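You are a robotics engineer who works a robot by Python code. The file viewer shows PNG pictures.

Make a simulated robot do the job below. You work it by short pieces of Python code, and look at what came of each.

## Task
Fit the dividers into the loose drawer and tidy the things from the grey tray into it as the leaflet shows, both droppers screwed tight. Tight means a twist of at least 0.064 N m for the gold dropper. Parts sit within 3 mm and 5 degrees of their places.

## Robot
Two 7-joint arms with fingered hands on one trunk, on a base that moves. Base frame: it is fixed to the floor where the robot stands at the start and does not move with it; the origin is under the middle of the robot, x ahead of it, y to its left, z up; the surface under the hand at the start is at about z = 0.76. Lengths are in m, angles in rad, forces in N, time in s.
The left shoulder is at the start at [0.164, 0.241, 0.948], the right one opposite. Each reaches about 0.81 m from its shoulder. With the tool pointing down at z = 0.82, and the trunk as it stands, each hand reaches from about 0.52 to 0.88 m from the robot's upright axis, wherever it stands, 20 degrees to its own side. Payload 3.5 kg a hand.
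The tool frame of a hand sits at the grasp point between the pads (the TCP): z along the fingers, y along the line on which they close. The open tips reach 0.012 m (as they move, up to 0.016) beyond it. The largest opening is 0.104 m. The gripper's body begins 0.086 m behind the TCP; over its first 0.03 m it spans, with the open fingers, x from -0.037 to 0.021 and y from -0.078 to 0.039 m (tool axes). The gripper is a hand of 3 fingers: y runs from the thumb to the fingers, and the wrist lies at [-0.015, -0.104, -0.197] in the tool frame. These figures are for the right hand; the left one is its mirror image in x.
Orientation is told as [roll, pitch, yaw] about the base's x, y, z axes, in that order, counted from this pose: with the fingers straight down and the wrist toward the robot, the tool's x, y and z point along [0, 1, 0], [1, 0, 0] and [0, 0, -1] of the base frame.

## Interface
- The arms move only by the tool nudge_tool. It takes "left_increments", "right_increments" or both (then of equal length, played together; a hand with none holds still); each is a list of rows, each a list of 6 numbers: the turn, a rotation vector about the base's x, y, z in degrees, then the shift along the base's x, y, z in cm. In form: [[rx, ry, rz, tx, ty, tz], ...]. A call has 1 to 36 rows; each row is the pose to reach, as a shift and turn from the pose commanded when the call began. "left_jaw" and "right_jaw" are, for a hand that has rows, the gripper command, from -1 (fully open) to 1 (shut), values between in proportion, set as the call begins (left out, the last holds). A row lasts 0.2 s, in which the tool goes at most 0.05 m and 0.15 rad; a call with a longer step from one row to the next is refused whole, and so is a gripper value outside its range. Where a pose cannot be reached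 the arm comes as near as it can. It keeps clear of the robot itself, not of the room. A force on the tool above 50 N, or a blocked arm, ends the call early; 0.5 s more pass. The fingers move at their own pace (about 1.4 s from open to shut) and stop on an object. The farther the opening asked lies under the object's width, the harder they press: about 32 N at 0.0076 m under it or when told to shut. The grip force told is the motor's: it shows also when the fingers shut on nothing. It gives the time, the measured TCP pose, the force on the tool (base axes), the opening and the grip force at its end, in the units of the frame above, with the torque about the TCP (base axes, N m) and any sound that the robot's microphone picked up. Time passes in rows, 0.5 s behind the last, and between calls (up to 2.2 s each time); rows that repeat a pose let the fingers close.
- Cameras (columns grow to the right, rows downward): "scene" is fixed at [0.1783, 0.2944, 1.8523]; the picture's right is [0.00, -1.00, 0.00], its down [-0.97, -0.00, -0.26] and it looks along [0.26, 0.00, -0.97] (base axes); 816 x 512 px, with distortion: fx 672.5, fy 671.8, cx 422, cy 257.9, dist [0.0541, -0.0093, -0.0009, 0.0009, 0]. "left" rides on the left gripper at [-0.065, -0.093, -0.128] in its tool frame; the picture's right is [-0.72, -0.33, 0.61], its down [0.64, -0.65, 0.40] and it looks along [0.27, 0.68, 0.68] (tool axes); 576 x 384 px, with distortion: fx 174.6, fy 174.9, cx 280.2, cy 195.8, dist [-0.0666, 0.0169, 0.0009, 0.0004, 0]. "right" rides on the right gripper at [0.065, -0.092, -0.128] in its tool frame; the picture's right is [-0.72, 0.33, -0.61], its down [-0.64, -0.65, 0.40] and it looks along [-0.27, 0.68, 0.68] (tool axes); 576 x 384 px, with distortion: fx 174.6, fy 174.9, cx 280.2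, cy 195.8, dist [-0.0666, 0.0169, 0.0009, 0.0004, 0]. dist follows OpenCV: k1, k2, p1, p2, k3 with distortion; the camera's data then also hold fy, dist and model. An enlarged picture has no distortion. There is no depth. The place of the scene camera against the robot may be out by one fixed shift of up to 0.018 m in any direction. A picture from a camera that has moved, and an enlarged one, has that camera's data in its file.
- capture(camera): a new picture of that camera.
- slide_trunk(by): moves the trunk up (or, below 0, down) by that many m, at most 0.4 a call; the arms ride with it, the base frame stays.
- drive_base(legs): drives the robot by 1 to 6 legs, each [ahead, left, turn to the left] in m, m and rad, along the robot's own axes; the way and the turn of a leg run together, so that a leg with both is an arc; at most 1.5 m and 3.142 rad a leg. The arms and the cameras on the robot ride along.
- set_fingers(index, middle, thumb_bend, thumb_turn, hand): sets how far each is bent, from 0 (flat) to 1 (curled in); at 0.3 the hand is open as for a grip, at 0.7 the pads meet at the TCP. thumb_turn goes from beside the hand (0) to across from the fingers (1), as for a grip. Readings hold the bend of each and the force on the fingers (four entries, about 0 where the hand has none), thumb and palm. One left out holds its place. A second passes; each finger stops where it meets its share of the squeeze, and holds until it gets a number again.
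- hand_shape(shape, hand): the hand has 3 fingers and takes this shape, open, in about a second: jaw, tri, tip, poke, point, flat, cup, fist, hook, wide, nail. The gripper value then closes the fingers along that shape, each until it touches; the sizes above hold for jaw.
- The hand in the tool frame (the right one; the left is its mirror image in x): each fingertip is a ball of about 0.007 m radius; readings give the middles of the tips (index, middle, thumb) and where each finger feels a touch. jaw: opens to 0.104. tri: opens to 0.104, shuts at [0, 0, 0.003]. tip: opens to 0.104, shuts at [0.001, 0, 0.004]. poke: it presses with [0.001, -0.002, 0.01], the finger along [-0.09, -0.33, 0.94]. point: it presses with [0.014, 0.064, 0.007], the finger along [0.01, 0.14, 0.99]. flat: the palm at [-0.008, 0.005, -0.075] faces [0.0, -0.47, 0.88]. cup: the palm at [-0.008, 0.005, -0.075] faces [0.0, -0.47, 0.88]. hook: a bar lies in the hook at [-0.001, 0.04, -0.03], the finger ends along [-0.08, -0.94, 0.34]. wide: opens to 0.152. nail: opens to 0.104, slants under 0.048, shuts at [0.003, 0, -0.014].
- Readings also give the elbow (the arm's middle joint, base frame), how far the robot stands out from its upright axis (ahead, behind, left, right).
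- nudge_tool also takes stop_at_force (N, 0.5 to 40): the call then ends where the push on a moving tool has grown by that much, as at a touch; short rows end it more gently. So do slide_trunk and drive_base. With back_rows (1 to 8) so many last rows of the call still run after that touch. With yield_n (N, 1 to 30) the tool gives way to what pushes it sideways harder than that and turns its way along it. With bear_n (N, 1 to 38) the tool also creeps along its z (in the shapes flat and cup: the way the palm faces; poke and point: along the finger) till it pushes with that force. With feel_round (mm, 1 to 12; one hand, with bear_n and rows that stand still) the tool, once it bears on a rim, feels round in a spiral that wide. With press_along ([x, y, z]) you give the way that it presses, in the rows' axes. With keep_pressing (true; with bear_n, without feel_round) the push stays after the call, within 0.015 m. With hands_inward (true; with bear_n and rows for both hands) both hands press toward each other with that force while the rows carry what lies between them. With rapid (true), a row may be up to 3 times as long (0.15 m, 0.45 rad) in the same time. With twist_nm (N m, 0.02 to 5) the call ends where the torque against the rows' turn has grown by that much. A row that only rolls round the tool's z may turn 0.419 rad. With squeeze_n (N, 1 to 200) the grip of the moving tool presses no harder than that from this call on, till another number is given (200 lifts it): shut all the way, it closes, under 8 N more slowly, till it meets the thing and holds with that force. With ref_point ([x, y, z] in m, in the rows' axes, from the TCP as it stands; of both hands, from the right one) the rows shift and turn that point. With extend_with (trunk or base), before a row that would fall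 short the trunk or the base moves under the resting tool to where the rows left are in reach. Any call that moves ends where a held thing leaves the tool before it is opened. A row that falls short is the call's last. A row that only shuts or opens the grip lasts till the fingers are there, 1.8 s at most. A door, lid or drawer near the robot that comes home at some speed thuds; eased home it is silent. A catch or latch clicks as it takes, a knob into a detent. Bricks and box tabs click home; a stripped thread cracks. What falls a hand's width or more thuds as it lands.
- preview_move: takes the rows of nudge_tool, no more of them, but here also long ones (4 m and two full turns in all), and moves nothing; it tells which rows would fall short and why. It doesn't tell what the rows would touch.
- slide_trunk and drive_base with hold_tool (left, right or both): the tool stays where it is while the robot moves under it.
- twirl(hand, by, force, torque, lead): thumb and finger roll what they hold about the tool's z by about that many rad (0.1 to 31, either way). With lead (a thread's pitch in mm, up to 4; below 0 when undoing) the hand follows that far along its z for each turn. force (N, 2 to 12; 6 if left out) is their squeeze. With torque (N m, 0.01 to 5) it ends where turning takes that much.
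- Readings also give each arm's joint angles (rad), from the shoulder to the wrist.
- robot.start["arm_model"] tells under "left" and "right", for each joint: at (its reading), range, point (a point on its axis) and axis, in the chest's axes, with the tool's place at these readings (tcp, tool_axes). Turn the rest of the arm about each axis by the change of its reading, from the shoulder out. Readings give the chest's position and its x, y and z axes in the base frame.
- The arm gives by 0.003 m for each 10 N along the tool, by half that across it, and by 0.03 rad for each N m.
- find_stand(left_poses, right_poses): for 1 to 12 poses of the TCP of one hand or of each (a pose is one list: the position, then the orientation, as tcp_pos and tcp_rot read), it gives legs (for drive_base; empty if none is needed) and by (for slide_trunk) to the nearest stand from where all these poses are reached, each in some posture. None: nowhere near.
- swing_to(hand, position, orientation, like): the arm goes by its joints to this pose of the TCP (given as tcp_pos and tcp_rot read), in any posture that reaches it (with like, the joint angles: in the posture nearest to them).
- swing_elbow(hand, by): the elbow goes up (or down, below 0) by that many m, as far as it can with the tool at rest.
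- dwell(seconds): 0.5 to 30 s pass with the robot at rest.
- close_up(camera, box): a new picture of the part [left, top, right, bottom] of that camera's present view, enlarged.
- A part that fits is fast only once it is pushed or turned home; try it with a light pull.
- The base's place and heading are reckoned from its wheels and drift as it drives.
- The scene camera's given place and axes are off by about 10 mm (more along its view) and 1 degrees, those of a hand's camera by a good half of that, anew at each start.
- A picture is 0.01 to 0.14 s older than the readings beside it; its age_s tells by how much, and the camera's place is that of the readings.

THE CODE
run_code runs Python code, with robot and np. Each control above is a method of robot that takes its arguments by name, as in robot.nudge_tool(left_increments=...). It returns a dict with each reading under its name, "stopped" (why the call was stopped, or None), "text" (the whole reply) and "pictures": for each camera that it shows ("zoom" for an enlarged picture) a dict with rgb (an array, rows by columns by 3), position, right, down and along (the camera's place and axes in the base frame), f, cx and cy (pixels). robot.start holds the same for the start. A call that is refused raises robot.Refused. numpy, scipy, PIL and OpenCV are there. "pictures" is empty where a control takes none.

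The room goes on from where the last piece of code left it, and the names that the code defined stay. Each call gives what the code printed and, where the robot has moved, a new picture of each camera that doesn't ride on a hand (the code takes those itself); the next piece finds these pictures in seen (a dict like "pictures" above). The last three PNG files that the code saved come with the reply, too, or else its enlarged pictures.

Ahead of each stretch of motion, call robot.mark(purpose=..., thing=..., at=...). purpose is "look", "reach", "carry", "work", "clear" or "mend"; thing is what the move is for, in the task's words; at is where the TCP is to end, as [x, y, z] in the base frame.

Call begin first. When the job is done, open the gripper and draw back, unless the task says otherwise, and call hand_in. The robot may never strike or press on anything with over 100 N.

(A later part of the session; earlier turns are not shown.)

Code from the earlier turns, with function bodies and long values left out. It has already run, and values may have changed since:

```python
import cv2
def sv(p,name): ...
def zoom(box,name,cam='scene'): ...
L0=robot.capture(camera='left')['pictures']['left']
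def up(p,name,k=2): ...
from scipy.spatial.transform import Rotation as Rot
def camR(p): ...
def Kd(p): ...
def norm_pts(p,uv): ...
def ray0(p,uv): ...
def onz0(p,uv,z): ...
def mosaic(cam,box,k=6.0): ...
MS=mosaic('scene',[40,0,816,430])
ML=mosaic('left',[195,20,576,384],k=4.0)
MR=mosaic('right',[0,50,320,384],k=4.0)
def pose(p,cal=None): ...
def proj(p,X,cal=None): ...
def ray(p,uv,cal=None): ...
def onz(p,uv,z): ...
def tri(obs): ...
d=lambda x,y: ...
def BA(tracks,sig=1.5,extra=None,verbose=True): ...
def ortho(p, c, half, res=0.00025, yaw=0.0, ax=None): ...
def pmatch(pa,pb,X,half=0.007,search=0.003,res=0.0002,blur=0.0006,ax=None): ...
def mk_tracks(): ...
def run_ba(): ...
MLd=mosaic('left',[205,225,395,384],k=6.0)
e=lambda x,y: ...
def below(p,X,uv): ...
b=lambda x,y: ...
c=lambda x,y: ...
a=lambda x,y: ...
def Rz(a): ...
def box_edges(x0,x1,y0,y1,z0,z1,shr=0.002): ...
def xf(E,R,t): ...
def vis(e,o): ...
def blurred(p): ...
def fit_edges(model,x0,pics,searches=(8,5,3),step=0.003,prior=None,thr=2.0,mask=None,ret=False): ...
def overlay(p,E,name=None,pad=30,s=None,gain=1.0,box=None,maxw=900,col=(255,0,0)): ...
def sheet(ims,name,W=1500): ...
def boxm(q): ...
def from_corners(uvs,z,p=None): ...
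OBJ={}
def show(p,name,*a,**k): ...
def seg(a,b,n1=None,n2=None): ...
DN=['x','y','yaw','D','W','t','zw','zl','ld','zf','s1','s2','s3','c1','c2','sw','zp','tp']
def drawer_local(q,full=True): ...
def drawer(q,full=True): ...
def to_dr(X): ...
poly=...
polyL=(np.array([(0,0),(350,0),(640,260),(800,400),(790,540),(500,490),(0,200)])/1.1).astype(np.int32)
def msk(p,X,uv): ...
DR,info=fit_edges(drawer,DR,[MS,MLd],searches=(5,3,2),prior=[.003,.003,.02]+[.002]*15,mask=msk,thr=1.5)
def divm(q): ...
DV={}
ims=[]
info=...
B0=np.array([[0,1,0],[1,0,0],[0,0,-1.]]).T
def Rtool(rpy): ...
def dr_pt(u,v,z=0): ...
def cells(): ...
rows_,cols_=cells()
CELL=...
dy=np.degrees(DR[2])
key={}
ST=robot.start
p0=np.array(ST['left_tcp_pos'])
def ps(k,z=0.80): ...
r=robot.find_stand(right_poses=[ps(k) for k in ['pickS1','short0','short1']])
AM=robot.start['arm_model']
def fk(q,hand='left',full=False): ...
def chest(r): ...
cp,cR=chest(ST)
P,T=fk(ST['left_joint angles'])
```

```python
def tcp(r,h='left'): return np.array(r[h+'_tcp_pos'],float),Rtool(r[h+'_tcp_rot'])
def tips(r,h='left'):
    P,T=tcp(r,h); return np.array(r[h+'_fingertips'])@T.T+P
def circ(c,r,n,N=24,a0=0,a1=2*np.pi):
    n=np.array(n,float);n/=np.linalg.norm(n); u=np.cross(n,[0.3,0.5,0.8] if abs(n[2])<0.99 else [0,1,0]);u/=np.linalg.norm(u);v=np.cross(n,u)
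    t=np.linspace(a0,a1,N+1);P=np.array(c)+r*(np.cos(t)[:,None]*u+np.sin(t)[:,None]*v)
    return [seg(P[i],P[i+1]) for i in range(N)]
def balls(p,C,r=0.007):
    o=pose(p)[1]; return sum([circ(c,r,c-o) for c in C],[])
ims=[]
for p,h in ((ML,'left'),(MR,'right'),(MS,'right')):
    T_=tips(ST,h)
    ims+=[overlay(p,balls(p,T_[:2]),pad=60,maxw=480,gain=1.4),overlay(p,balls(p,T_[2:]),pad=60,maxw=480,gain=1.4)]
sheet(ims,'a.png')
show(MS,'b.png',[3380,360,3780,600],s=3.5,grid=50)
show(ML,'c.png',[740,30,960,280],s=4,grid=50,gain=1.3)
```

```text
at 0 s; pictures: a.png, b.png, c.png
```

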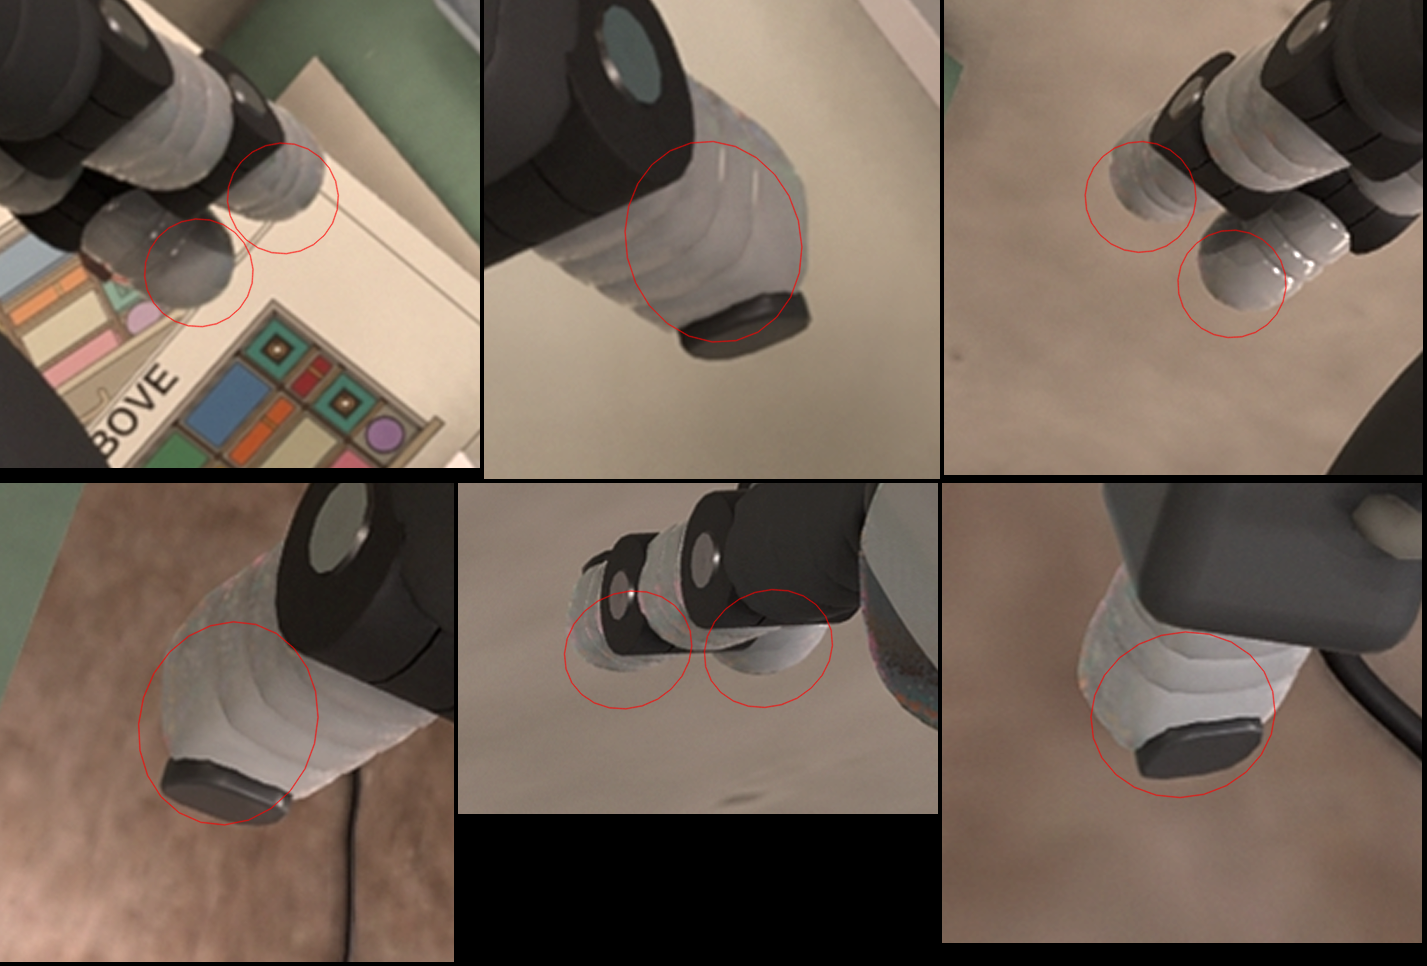

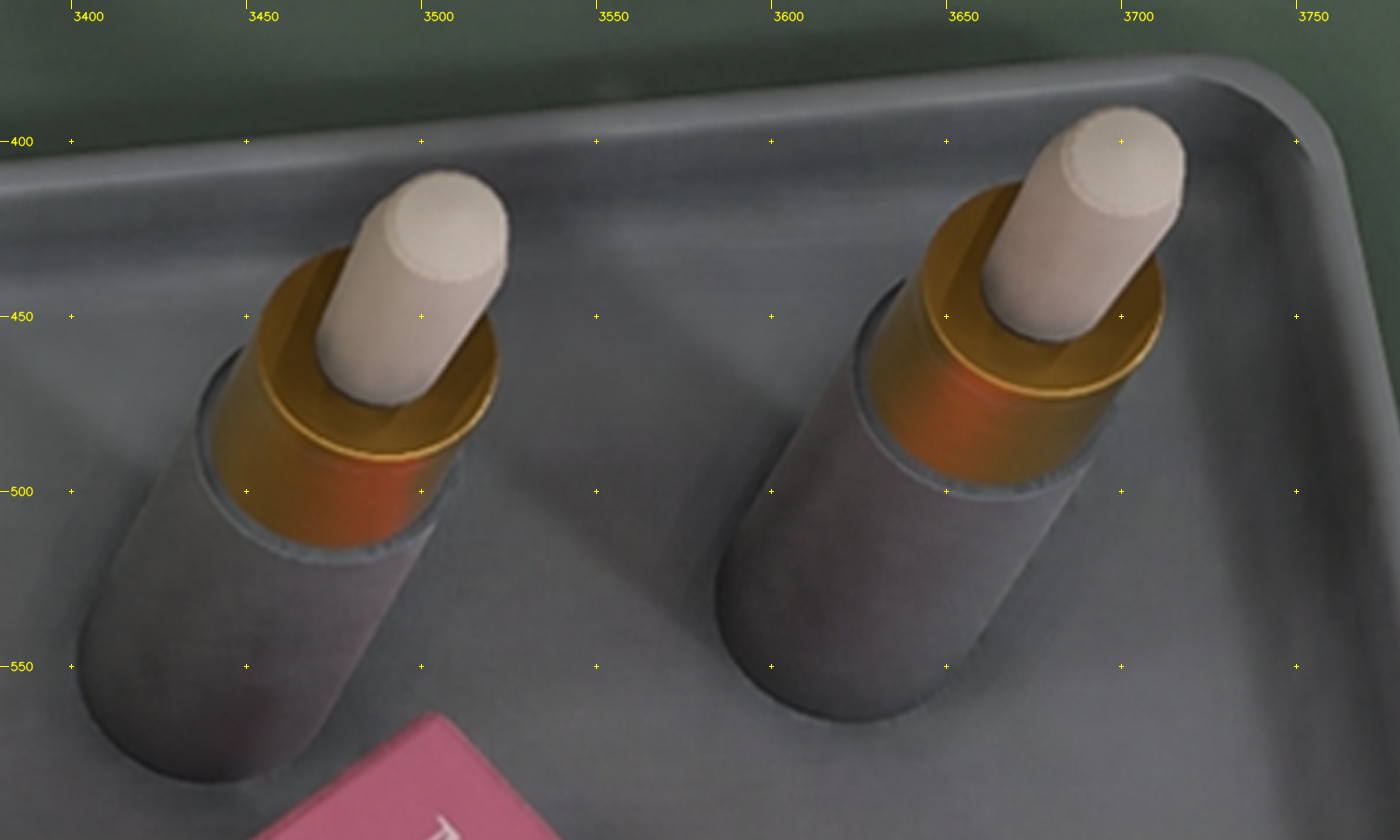

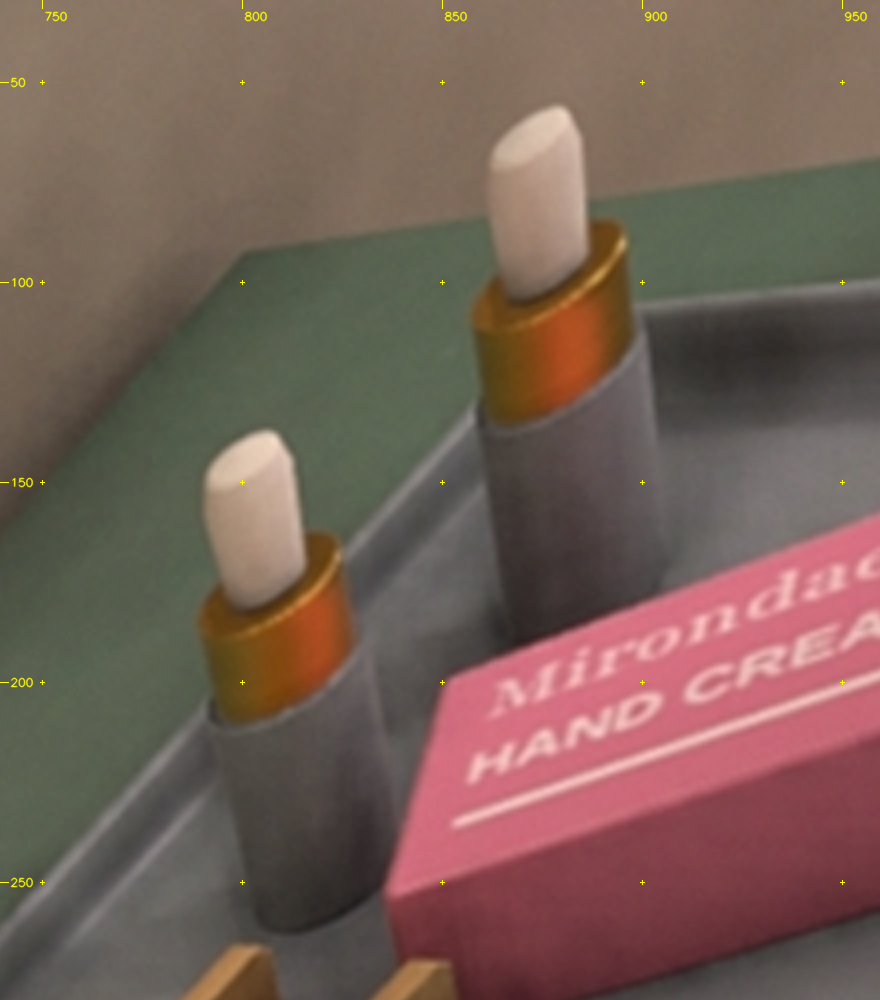

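```python
LAST={'r':ST}
def brief(r,h='left'):
    LAST['r']=r
    print('t',r['t'],'stop',r['stopped'],'| pos',r[h+'_tcp_pos'],'rot',np.degrees(r[h+'_tcp_rot']).round(2),'F',r[h+'_wrist_force'],'M',r[h+'_moment'],'w',r[h+'_grip_width'],'gf',r[h+'_grasp_force'],'ff',r[h+'_finger forces'])
    extra=[l for l in r['text'].split('\n') if l.split(':')[0] not in ST and l.strip()]
    if extra: print('   ',' / '.join(extra)[:700])
    return r
def cur(h='left'): r=LAST['r']; return np.r_[r[h+'_tcp_pos'],r[h+'_tcp_rot']].astype(float)
def path(start,wps,v=0.04,w=0.13,acc=0.012,blend=0.025,vend=0.004):
    # wps: list of 6-vectors or (6-vector, vmax of the leg); gives absolute poses, one a row
    P=[np.array(start,float)];V=[]
    for q in wps:
        if isinstance(q,tuple): P.append(np.array(q[0],float));V.append(q[1])
        else: P.append(np.array(q,float));V.append(v)
    P=np.array(P); k=v/w
    Ls=np.array([max(np.linalg.norm(b[:3]-a[:3]),k*np.linalg.norm(b[3:]-a[3:]),1e-6) for a,b in zip(P,P[1:])])
    S=np.r_[0,np.cumsum(Ls)]; s=np.linspace(0,S[-1],max(20,int(S[-1]/0.0005)))
    lin=lambda s:np.stack([np.interp(s,S,P[:,i]) for i in range(6)],-1)
    D=lin(s)
    for i in range(1,len(P)-1):
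        b=min(blend,Ls[i-1]*(0.5 if i>1 else 0.6),Ls[i]*(0.5 if i<len(P)-2 else 0.6)); m=np.abs(s-S[i])<b; t=((s[m]-S[i]+b)/(2*b))[:,None]
        D[m]=(1-t)**2*lin(S[i]-b)+2*t*(1-t)*P[i]+t**2*lin(S[i]+b)
    vl=np.array(V)[np.clip(np.searchsorted(S,s)-1,0,len(V)-1)].astype(float); ds=s[1]-s[0]
    vl[0]=min(vl[0],vend);vl[-1]=min(vl[-1],vend)
    for i in range(1,len(s)): vl[i]=min(vl[i],np.sqrt(vl[i-1]**2+2*acc*ds))
    for i in range(len(s)-2,-1,-1): vl[i]=min(vl[i],np.sqrt(vl[i+1]**2+2*acc*ds))
    T=np.r_[0,np.cumsum(ds/((vl[1:]+vl[:-1])/2))]; n=max(1,int(np.ceil(T[-1])))
    tt=np.arange(1,n+1)/n*T[-1]
    return np.stack([np.interp(tt,T,D[:,i]) for i in range(6)],-1)
def to_rows(start,poses):
    R0_=Rot.from_euler('xyz',start[3:])
    return [[*np.degrees((Rot.from_euler('xyz',q[3:])*R0_.inv()).as_rotvec()).tolist(),*((q[:3]-start[:3])*100).tolist()] for q in poses]
def go(wps,h='left',jaw=None,hold=0,pre=0,start=None,preview=False,pk={},**kw):
    s=cur(h) if start is None else np.array(start,float)
    poses=path(s,wps,**pk); poses=np.vstack([np.tile(s,(pre,1)),poses,np.tile(poses[-1],(hold,1))])
    rows=to_rows(s,poses)
    if preview:
        r=robot.preview_move(**{h+'_increments':rows}); print(len(rows),'rows:',r['text'].split(h+' fingertips')[0][:600]); return r
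    a={h+'_increments':rows}
    if jaw is not None: a[h+'_jaw']=float(jaw)
    r=robot.nudge_tool(**a,**kw); print(len(rows),'rows',end=' '); brief(r,h)
    er=cur(h)-poses[-1]; print('    off target mm',(er[:3]*1000).round(1),'deg',np.degrees(er[3:]).round(2),'q',r[h+'_joint angles'])
    return r
def PZ(xy,z,yaw,roll=0,pitch=0): return np.array([xy[0],xy[1],z,roll,pitch,yaw],float)
def mark(p,t,at): robot.mark(purpose=p,thing=t,at=[round(float(a),4) for a in at[:3]])
qA=DV['A']; gA=qA[:2]+Rz(qA[2])[:2,:2]@[0,-0.004]
mark('reach','long divider',[*gA,0.795])
r=brief(robot.slide_trunk(by=0.25,hold_tool='left'))
print(r['text'])
```

```text
t 4.4 stop None | pos [0.42, 0.3593, 1.0129] rot [0.   0.   0.06] F [0.8, -1.2, 0.9] M [0.02, 0.02, -0.03] w 0.1038 gf 0.0 ff [0.0, 0.0, 0.0, 0.0, 0.1, 0.0]
t: 4.4
left_tcp_pos: [0.42, 0.3593, 1.0129]
left_tcp_rot: [0.0, 0.0, 0.001]
left_wrist_force: [0.8, -1.2, 0.9]
left_moment: [0.02, 0.02, -0.03]
left_grip_width: 0.1038
left_grasp_force: 0.0
left_shape: jaw
left_bend: [0.3, 0.3, 0.3, 0.97]
left_finger forces: [0.0, 0.0, 0.0, 0.0, 0.1, 0.0]
left_fingertips: [[-0.0056, 0.058, 0.003], [0.0101, 0.0594, 0.0037], [0.0005, -0.0591, 0.0017]]
left_joint angles: [1.581, 1.581, -1.419, 2.334, 1.124, -1.138, 0.853]
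left_elbow: [0.0892, 0.5428, 1.2034]
right_tcp_pos: [0.559, -0.106, 1.3139]
right_tcp_rot: [0.0, -0.003, -0.001]
right_wrist_force: [1.0, -0.3, 0.2]
right_moment: [0.0, -0.02, 0.02]
right_grip_width: 0.1038
right_grasp_force: 0.0
right_shape: jaw
right_bend: [0.3, 0.3, 0.3, 0.97]
right_finger forces: [0.0, 0.0, 0.0, 0.0, 0.0, 0.0]
right_fingertips: [[0.0068, 0.0577, 0.0028], [-0.0107, 0.0586, 0.0037], [0.0002, -0.0592, 0.0017]]
right_joint angles: [2.224, 0.323, -1.3, 1.211, -1.766, 1.744, -2.286]
right_elbow: [0.3185, -0.3103, 1.3549]
trunk travel left (down, up): [-0.3, 0.454]
robot x, y, heading: [-0.0012, -0.0005, -0.001]
stands out: [0.634, 0.24, 0.607, 0.384]
chest position: [0.0474, 0.0005, 1.2041]
chest axes: [[0.9917, 0.0, -0.1289], [0.0, 1.0, 0.0], [0.1289, 0.0, 0.9917]]
at 4 s; pictures: scene
```

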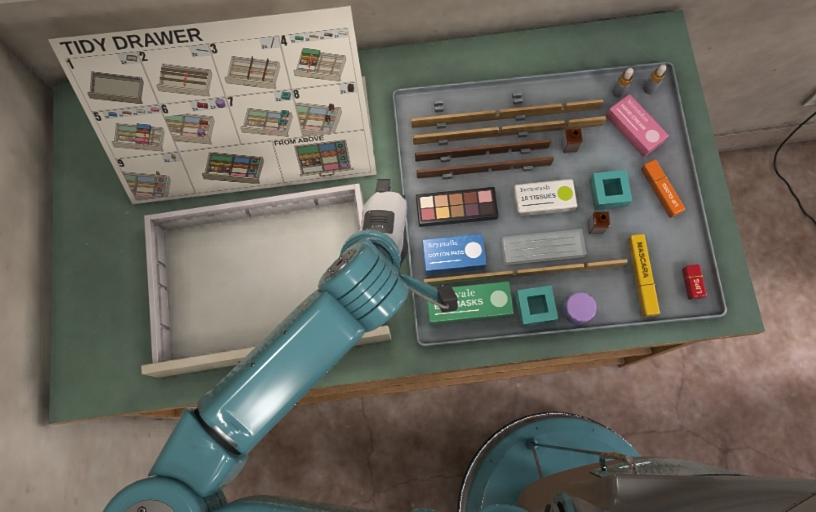

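```python
def pv(poses,h='left'):
    s=cur(h); r=robot.preview_move(**{h+'_increments':to_rows(s,np.array(poses))}); return r['text'].split(h+' fingertips')[0].replace('\n',' ')[:260]
for k,(xy,yw) in key.items():
    print(k,xy.round(3),round(yw),'|',pv([PZ(xy,0.88,np.radians(yw)),PZ(xy,0.795,np.radians(yw))]))
LO,HI=np.array(AM['left']['range']).T
def chest_h(h): return np.array([0.145-0.39*h,0.0005,0.9556+h]),Rot.from_rotvec([0,np.radians(23.9-66.3*h),0]).as_matrix()
def ik(pose6,q0,ch,hand='left',it=60,wnull=0.0):
    cp,cR=ch; Pt=cR.T@(pose6[:3]-cp); Tt=cR.T@Rtool(pose6[3:]); q=np.array(q0,float)
    for _ in range(it):
        P,T,pts,axs=fk(q,hand,True); e=np.r_[Pt-P,0.3*Rot.from_matrix(Tt@T.T).as_rotvec()]
        J=np.vstack([np.cross(axs,P-pts).T,0.3*axs.T])
        Ji=J.T@np.linalg.inv(J@J.T+1e-4*np.eye(6)); dq=Ji@e
        if wnull: m=np.maximum(0,0.35-(HI-q))-np.maximum(0,0.35-(q-LO)); dq-=wnull*(np.eye(7)-Ji@J)@m
        dq*=min(1,0.3/max(1e-9,np.abs(dq).max())); q=np.clip(q+dq,LO,HI)
        if np.linalg.norm(e)<2e-4 and np.abs(dq).max()<2e-3: break
    return q,np.linalg.norm(e)
```

```text
pickA [0.72  0.181] 7 | left hand would fall short: row 2 (row 2: the arm is stretched; short by 0.017 m and 0.0 rad; the last pose is in reach with the trunk moved by -0.1 m; with extend_with the robot looks for a place from which the rows are in reach) 
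pickB [0.689 0.178] 7 | every row is in reach 
pickC [0.439 0.155] 7 | every row is in reach 
pickS1 [0.651 0.223] 7 | every row is in reach 
pickS2 [0.619 0.219] 7 | every row is in reach 
long0 [0.47  0.585] 10 | every row is in reach 
long1 [0.432 0.579] 10 | every row is in reach 
long2 [0.367 0.567] 10 | every row is in reach 
short0 [0.42  0.593] 100 | every row is in reach 
short1 [0.44 0.48] 100 | every row is in reach 
pick green [0.385 0.245] 7 | every row is in reach 
pick blue [0.466 0.269] 7 | every row is in reach 
pick pal [0.552 0.265] 7 | every row is in reach 
pick tissue [0.57  0.117] 7 | every row is in reach 
pick clear [0.484 0.122] 7 | every row is in reach 
pick pink [ 0.701 -0.04 ] -51 | left hand would fall short: row 1, 2 (row 1: the arm is stretched; short by 0.045 m and 0.087 rad; the last pose is in reach with the trunk moved by -0.2 m; with extend_with the robot looks for a place from which the rows are in reach) 
pick masc [ 0.439 -0.038] -83 | every row is in reach 
pick gloss [ 0.589 -0.078] 116 | left hand would fall short: row 1, 2 (row 1: joint 2 at its end (1 is at the shoulder); short by 0.109 m and 0.454 rad; no clear posture reaches the last pose from here; it does with the base 0.071 m ahead and -0.071 to the left and the trunk moved by -0.3; wi
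pick lips [ 0.429 -0.117] 97 | left hand would fall short: row 1, 2 (row 1: joint 2, 6 at its end (1 is at the shoulder); short by 0.053 m and 0.175 rad; no clear posture reaches the last pose from here; it does with the base 0.071 m ahead and -0.071 to the left; it does with the tool turne
pick teal1 [0.583 0.009] 7 | every row is in reach 
pick teal2 [0.383 0.137] 9 | every row is in reach 
pick bot1 [0.67  0.072] 5 | every row is in reach 
pick bot2 [0.523 0.033] 5 | every row is in reach 
pick jar [0.385 0.07 ] 0 | every row is in reach 
drop1 [ 0.77  -0.012] -20 | left hand would fall short: row 1, 2 (row 1: the arm is stretched; short by 0.081 m and 0.052 rad; the last pose is in reach with the trunk moved by -0.3 m; with extend_with the robot looks for a place from which the rows are in reach) 
drop2 [ 0.777 -0.066] -20 | left hand would fall short: row 1, 2 (row 1: the arm is stretched; short by 0.112 m and 0.07 rad; the last pose is in reach with the trunk moved by -0.25 m; with extend_with the robot looks for a place from which the rows are in reach) 
put green [0.487 0.68 ] 10 | every row is in reach 
put masc [0.435 0.671] 10 | every row is in reach 
put pal [0.384 0.662] 10 | every row is in reach 
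put clear [0.322 0.651] 10 | every row is in reach 
put blue [0.511 0.551] 10 | every row is in reach 
put gloss [0.459 0.542] 10 | every row is in reach 
put tissue [0.407 0.532] 10 | every row is in reach 
put pink [0.345 0.521] 10 | every row is in reach 
put teal1 [0.527 0.462] 10 | every row is in reach 
put lips [0.475 0.453] 10 | every row is in reach 
put teal2 [0.423 0.443] 10 | every row is in reach 
put jar [0.361 0.432] 10 | every row is in reach
at 4 s; pictures: scene
```

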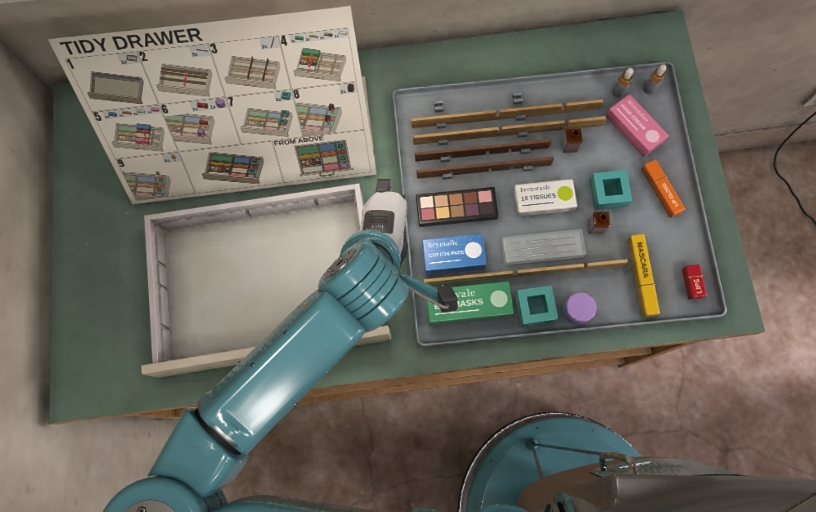

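```python
rng=np.random.default_rng(0)
qnow=np.array(LAST['r']['left_joint angles'])
def best(pose6,ch,n=4,hand='left'):
    out=None
    for i in range(n):
        q0=qnow if i==0 else np.clip(qnow+rng.normal(0,0.7,7),LO,HI)
        q,e=ik(pose6,q0,ch,hand,it=50,wnull=0.5)
        m=min((q-LO).min(),(HI-q).min()) if e<1e-3 else -e*10
        if out is None or m>out[0]: out=(m,q)
        if m>0.3: break
    return out
for k in ['pickA','pickC','short0','short1','pick green','pick teal2','pick jar','put jar','put pink','pick pink','pick masc']:
    xy,yw=key[k]; s=k+': '
    for h in (0.25,0.2,0.17,0.13):
        s+=' | h%.2f '%h+' '.join('%.2f'%best(PZ(xy,z,np.radians(yw)),chest_h(h))[0] for z in (0.79,0.88))
    print(s)
print(best(PZ(key['short0'][0],0.8,np.radians(100)),chest_h(0.2)), best(PZ(key['pickA'][0],0.795,np.radians(7)),chest_h(0.2)))
```

```text
pickA:  | h0.25 -0.12 0.64 | h0.20 0.69 0.77 | h0.17 0.77 0.83 | h0.13 0.86 0.75
pickC:  | h0.25 0.47 0.28 | h0.20 0.28 0.14 | h0.17 0.18 0.07 | h0.13 0.07 0.00
short0:  | h0.25 0.67 0.46 | h0.20 0.55 0.33 | h0.17 0.48 0.30 | h0.13 0.38 0.18
short1:  | h0.25 0.42 0.30 | h0.20 0.32 0.31 | h0.17 0.35 0.35 | h0.13 0.37 0.18
pick green:  | h0.25 0.26 0.05 | h0.20 0.07 -0.50 | h0.17 -0.17 -0.86 | h0.13 -0.86 -1.23
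pick teal2:  | h0.25 0.33 0.12 | h0.20 0.15 -0.06 | h0.17 0.05 -0.37 | h0.13 -0.30 -0.67
pick jar:  | h0.25 0.42 0.22 | h0.20 0.25 0.09 | h0.17 0.15 0.03 | h0.13 0.04 -0.10
put jar:  | h0.25 0.43 0.23 | h0.20 0.26 0.11 | h0.17 0.17 0.05 | h0.13 0.07 0.00
put pink:  | h0.25 0.43 0.46 | h0.20 0.49 0.35 | h0.17 0.41 0.31 | h0.13 0.33 0.27
pick pink:  | h0.25 -0.64 -0.56 | h0.20 -0.37 -0.18 | h0.17 -0.20 0.21 | h0.13 0.32 0.37
pick masc:  | h0.25 0.64 0.78 | h0.20 0.78 0.69 | h0.17 0.72 0.62 | h0.13 0.60 0.55
(np.float64(0.5273459766288517), array([ 1.3732,  1.3522, -1.628 ,  1.6059,  0.8911, -1.4798,  2.1776])) (np.float64(0.6943982995010336), array([ 1.4402,  0.293 , -1.5127,  0.8276,  0.8593, -0.8761,  0.9083]))
at 4 s; pictures: none, as the robot has not moved
```

```python
r=brief(robot.slide_trunk(by=-0.045))
print(r['chest position'])
r=go([PZ(gA,0.835,qA[2])],jaw=0.68)
print(r['left_fingertips'])
```

```text
t 5.6 stop None | pos [0.4174, 0.3576, 0.9673] rot [0.   0.11 0.06] F [-1.4, -0.3, -0.4] M [0.0, -0.1, 0.0] w 0.1038 gf 0.1 ff [0.0, 0.1, 0.0, 0.1, 0.0, 0.0]
[0.0573, -0.0001, 1.1619]
13 rows t 8.7 stop None | pos [0.7229, 0.1793, 0.8345] rot [0.06 0.11 6.76] F [-0.5, 0.1, 0.8] M [-0.01, -0.02, 0.0] w 0.0154 gf 0.0 ff [0.0, 0.0, 0.0, 0.0, 0.1, 0.0]
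    left joints allow a turn about the tool's z of: [0.698, -0.524]
    off target mm [ 2.5  1.8 -0.5] deg [ 0.06  0.11 -0.1 ] q [1.304, 0.222, -1.012, 0.805, 0.571, -1.049, 0.682]
[[-0.0058, 0.0152, 0.004], [0.0114, 0.0142, 0.0043], [0.0001, -0.0159, 0.0033]]
at 9 s; pictures: scene
```

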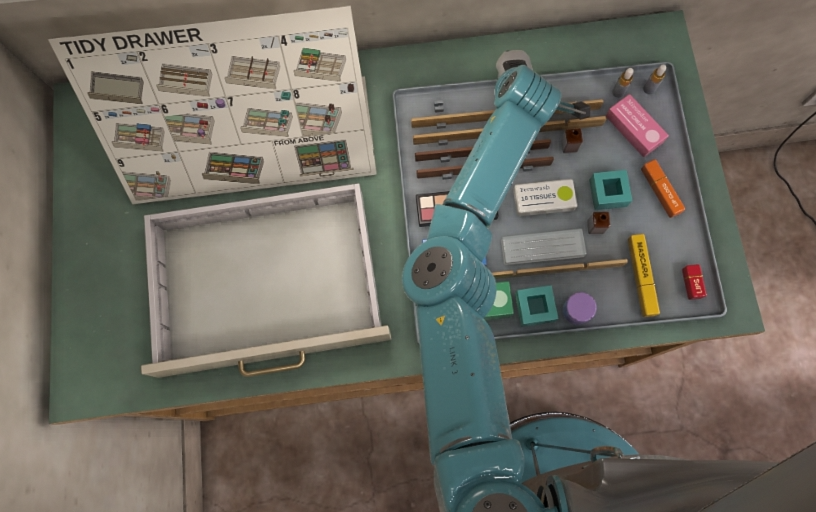

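```python
def fresh(cam='left'):
    r=robot.capture(camera=cam); LAST['r']=r; p=r['pictures'][cam]; p['cam']=cam; return p
L1=fresh(); print(cur())
ML1=mosaic('left',[150,30,576,384],k=3.5)
MS1=mosaic('scene',[135,180,395,385])
show(ML1,'a.png',s=0.8,grid=200,gain=1.3)
show(MS1,'b.png',s=0.9,grid=200)
```

```text
Traceback (most recent call last):
  File "code28", line 4, in <module>
    L1=fresh(); print(cur())
                      ~~~^^
  File "code24", line 9, in cur
    def cur(h='left'): r=LAST['r']; return np.r_[r[h+'_tcp_pos'],r[h+'_tcp_rot']].astype(float)
                                                 ~^^^^^^^^^^^^^^
KeyError: 'left_tcp_pos'
at 9 s; pictures: none, as the robot has not moved
```

```python
print(LAST['r'].keys(),LAST['r']['text'])
LAST['r']=r
def fresh(cam='left'):
    p=robot.capture(camera=cam)['pictures'][cam]; p['cam']=cam; return p
L1=fresh()
for p,rr in ((L0,ST),(L1,r)):
    P,T=tcp(rr); print(T.T@(p['position']-P), (camR(p)@T).round(4).tolist())
ML1=mosaic('left',[150,30,576,384],k=3.5)
MS1=mosaic('scene',[135,180,395,385])
show(ML1,'a.png',s=0.8,grid=200,gain=1.3)
show(MS1,'b.png',s=0.9,grid=200)
print(L1['position'],ML1['position'])
```

```text
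dict_keys(['stopped', 'text', 'taken', 'pictures']) taken
[-0.0656 -0.0936 -0.1281] [[-0.7183, -0.3277, 0.6137], [0.6419, -0.6522, 0.4031], [0.2681, 0.6835, 0.6789]]
[-0.0651 -0.0939 -0.1269] [[-0.7196, -0.3261, 0.6131], [0.6406, -0.6525, 0.4048], [0.2681, 0.684, 0.6785]]
[0.6376 0.1035 0.9615] [0.6376 0.1035 0.9615]
at 9 s; pictures: a.png, b.png
```

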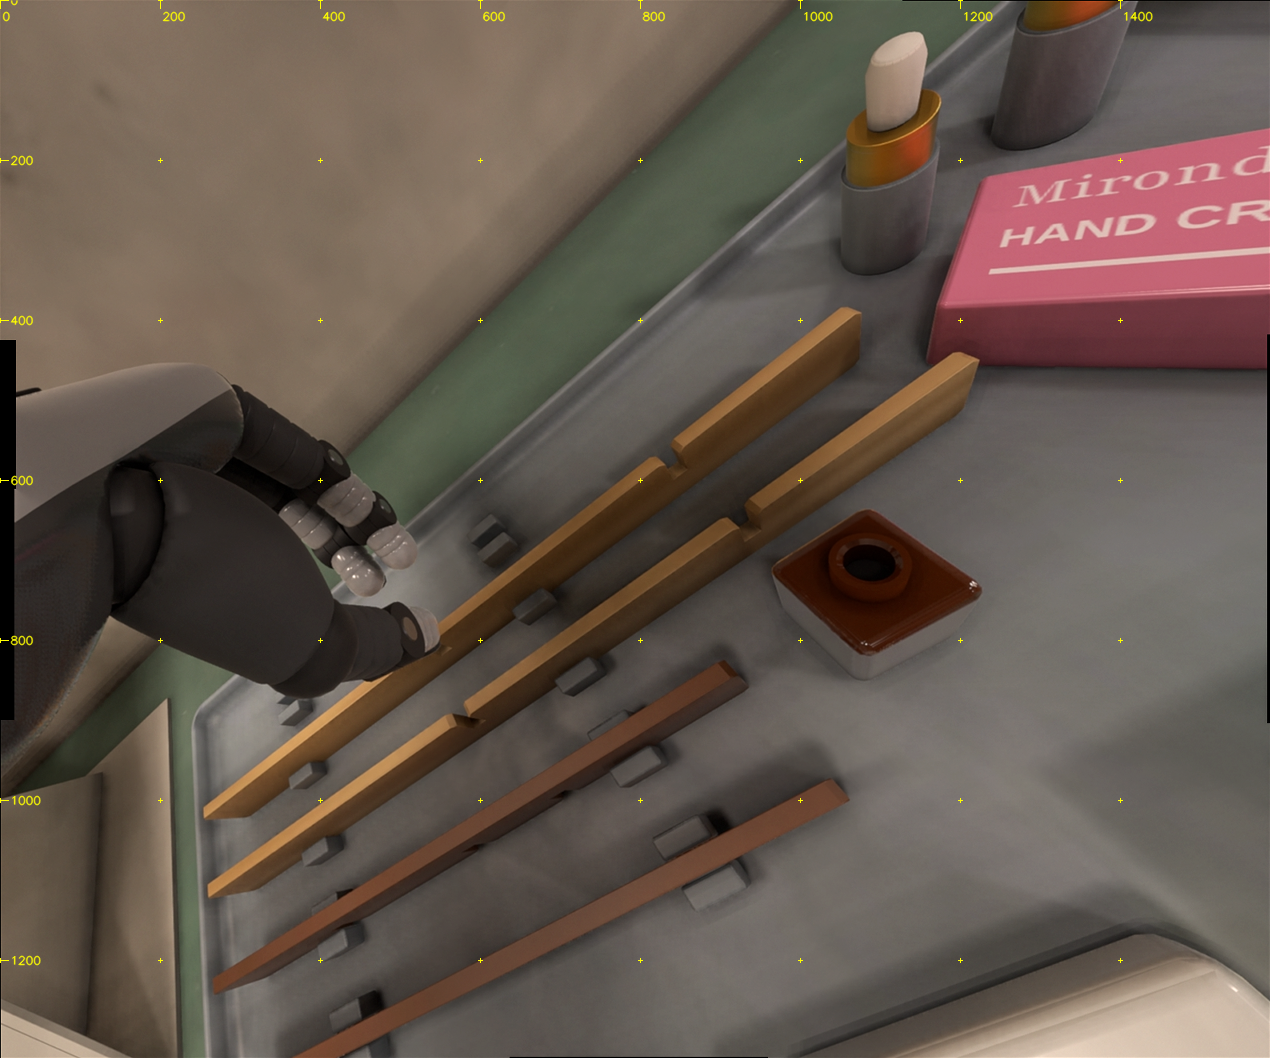

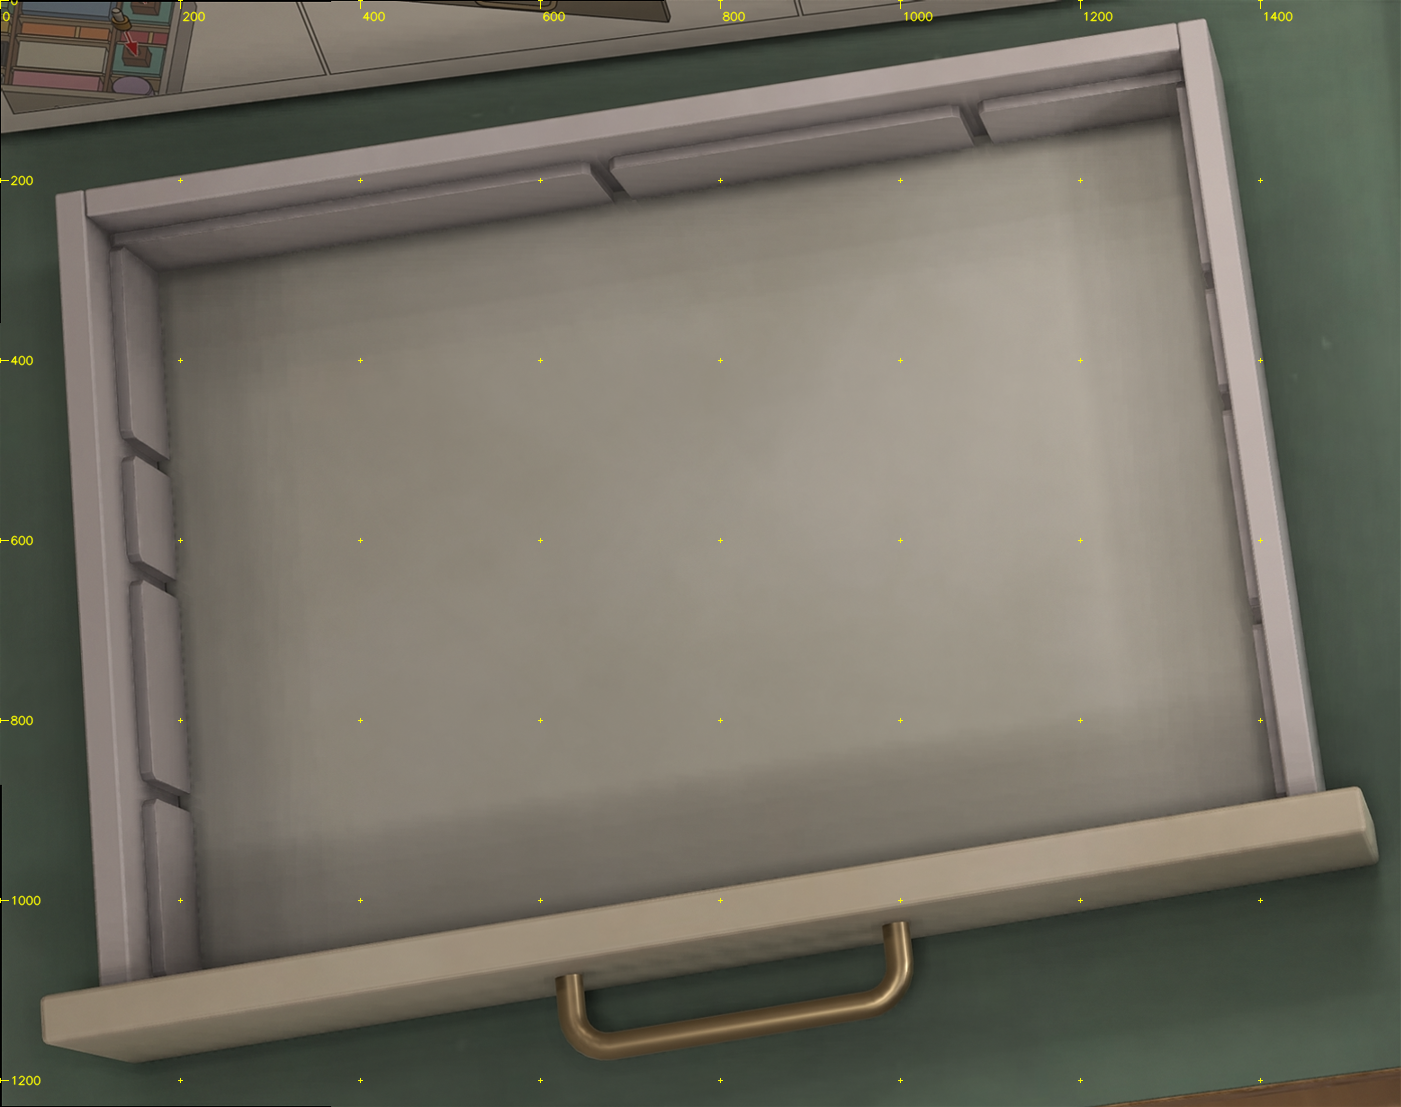

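```python
E=sum([divm(DV[k]) for k in ('A','B','S1','S2')],[])+boxm(OBJ['bot1'])+boxm(OBJ['pink'])+balls(ML1,tips(LAST['r']))
overlay(ML1,E,'a.png',box=[200,150,1580,1320],s=1.0,gain=1.3)
for k in ('A','B','S1','S2'):
    q0=DV[k].copy();q0[5]=0.8025;q0[6]=0.7753
    q,info=fit_edges(divm,q0,[ML1,MS],searches=(12,8,4,2),prior=[.003,.003,.05,.0002,.0005,.002,.002]); print(k,((q-DV[k])*1000).round(1),info)
```

```text
A [ 3.7 -0.8  0.5  0.   2.3 -7.2 -7.3] (641, 0.14)
B [ 4.  -1.   0.4  0.   2.6 -8.2 -8.3] (657, 0.15)
S1 [-3.5  0.5  0.4 -1.1 -1.4  6.6  6.6] (302, 0.1)
S2 [-1.1  0.2  0.3 -0.  -0.6  2.6  2.5] (296, 0.11)
at 9 s; pictures: a.png
```

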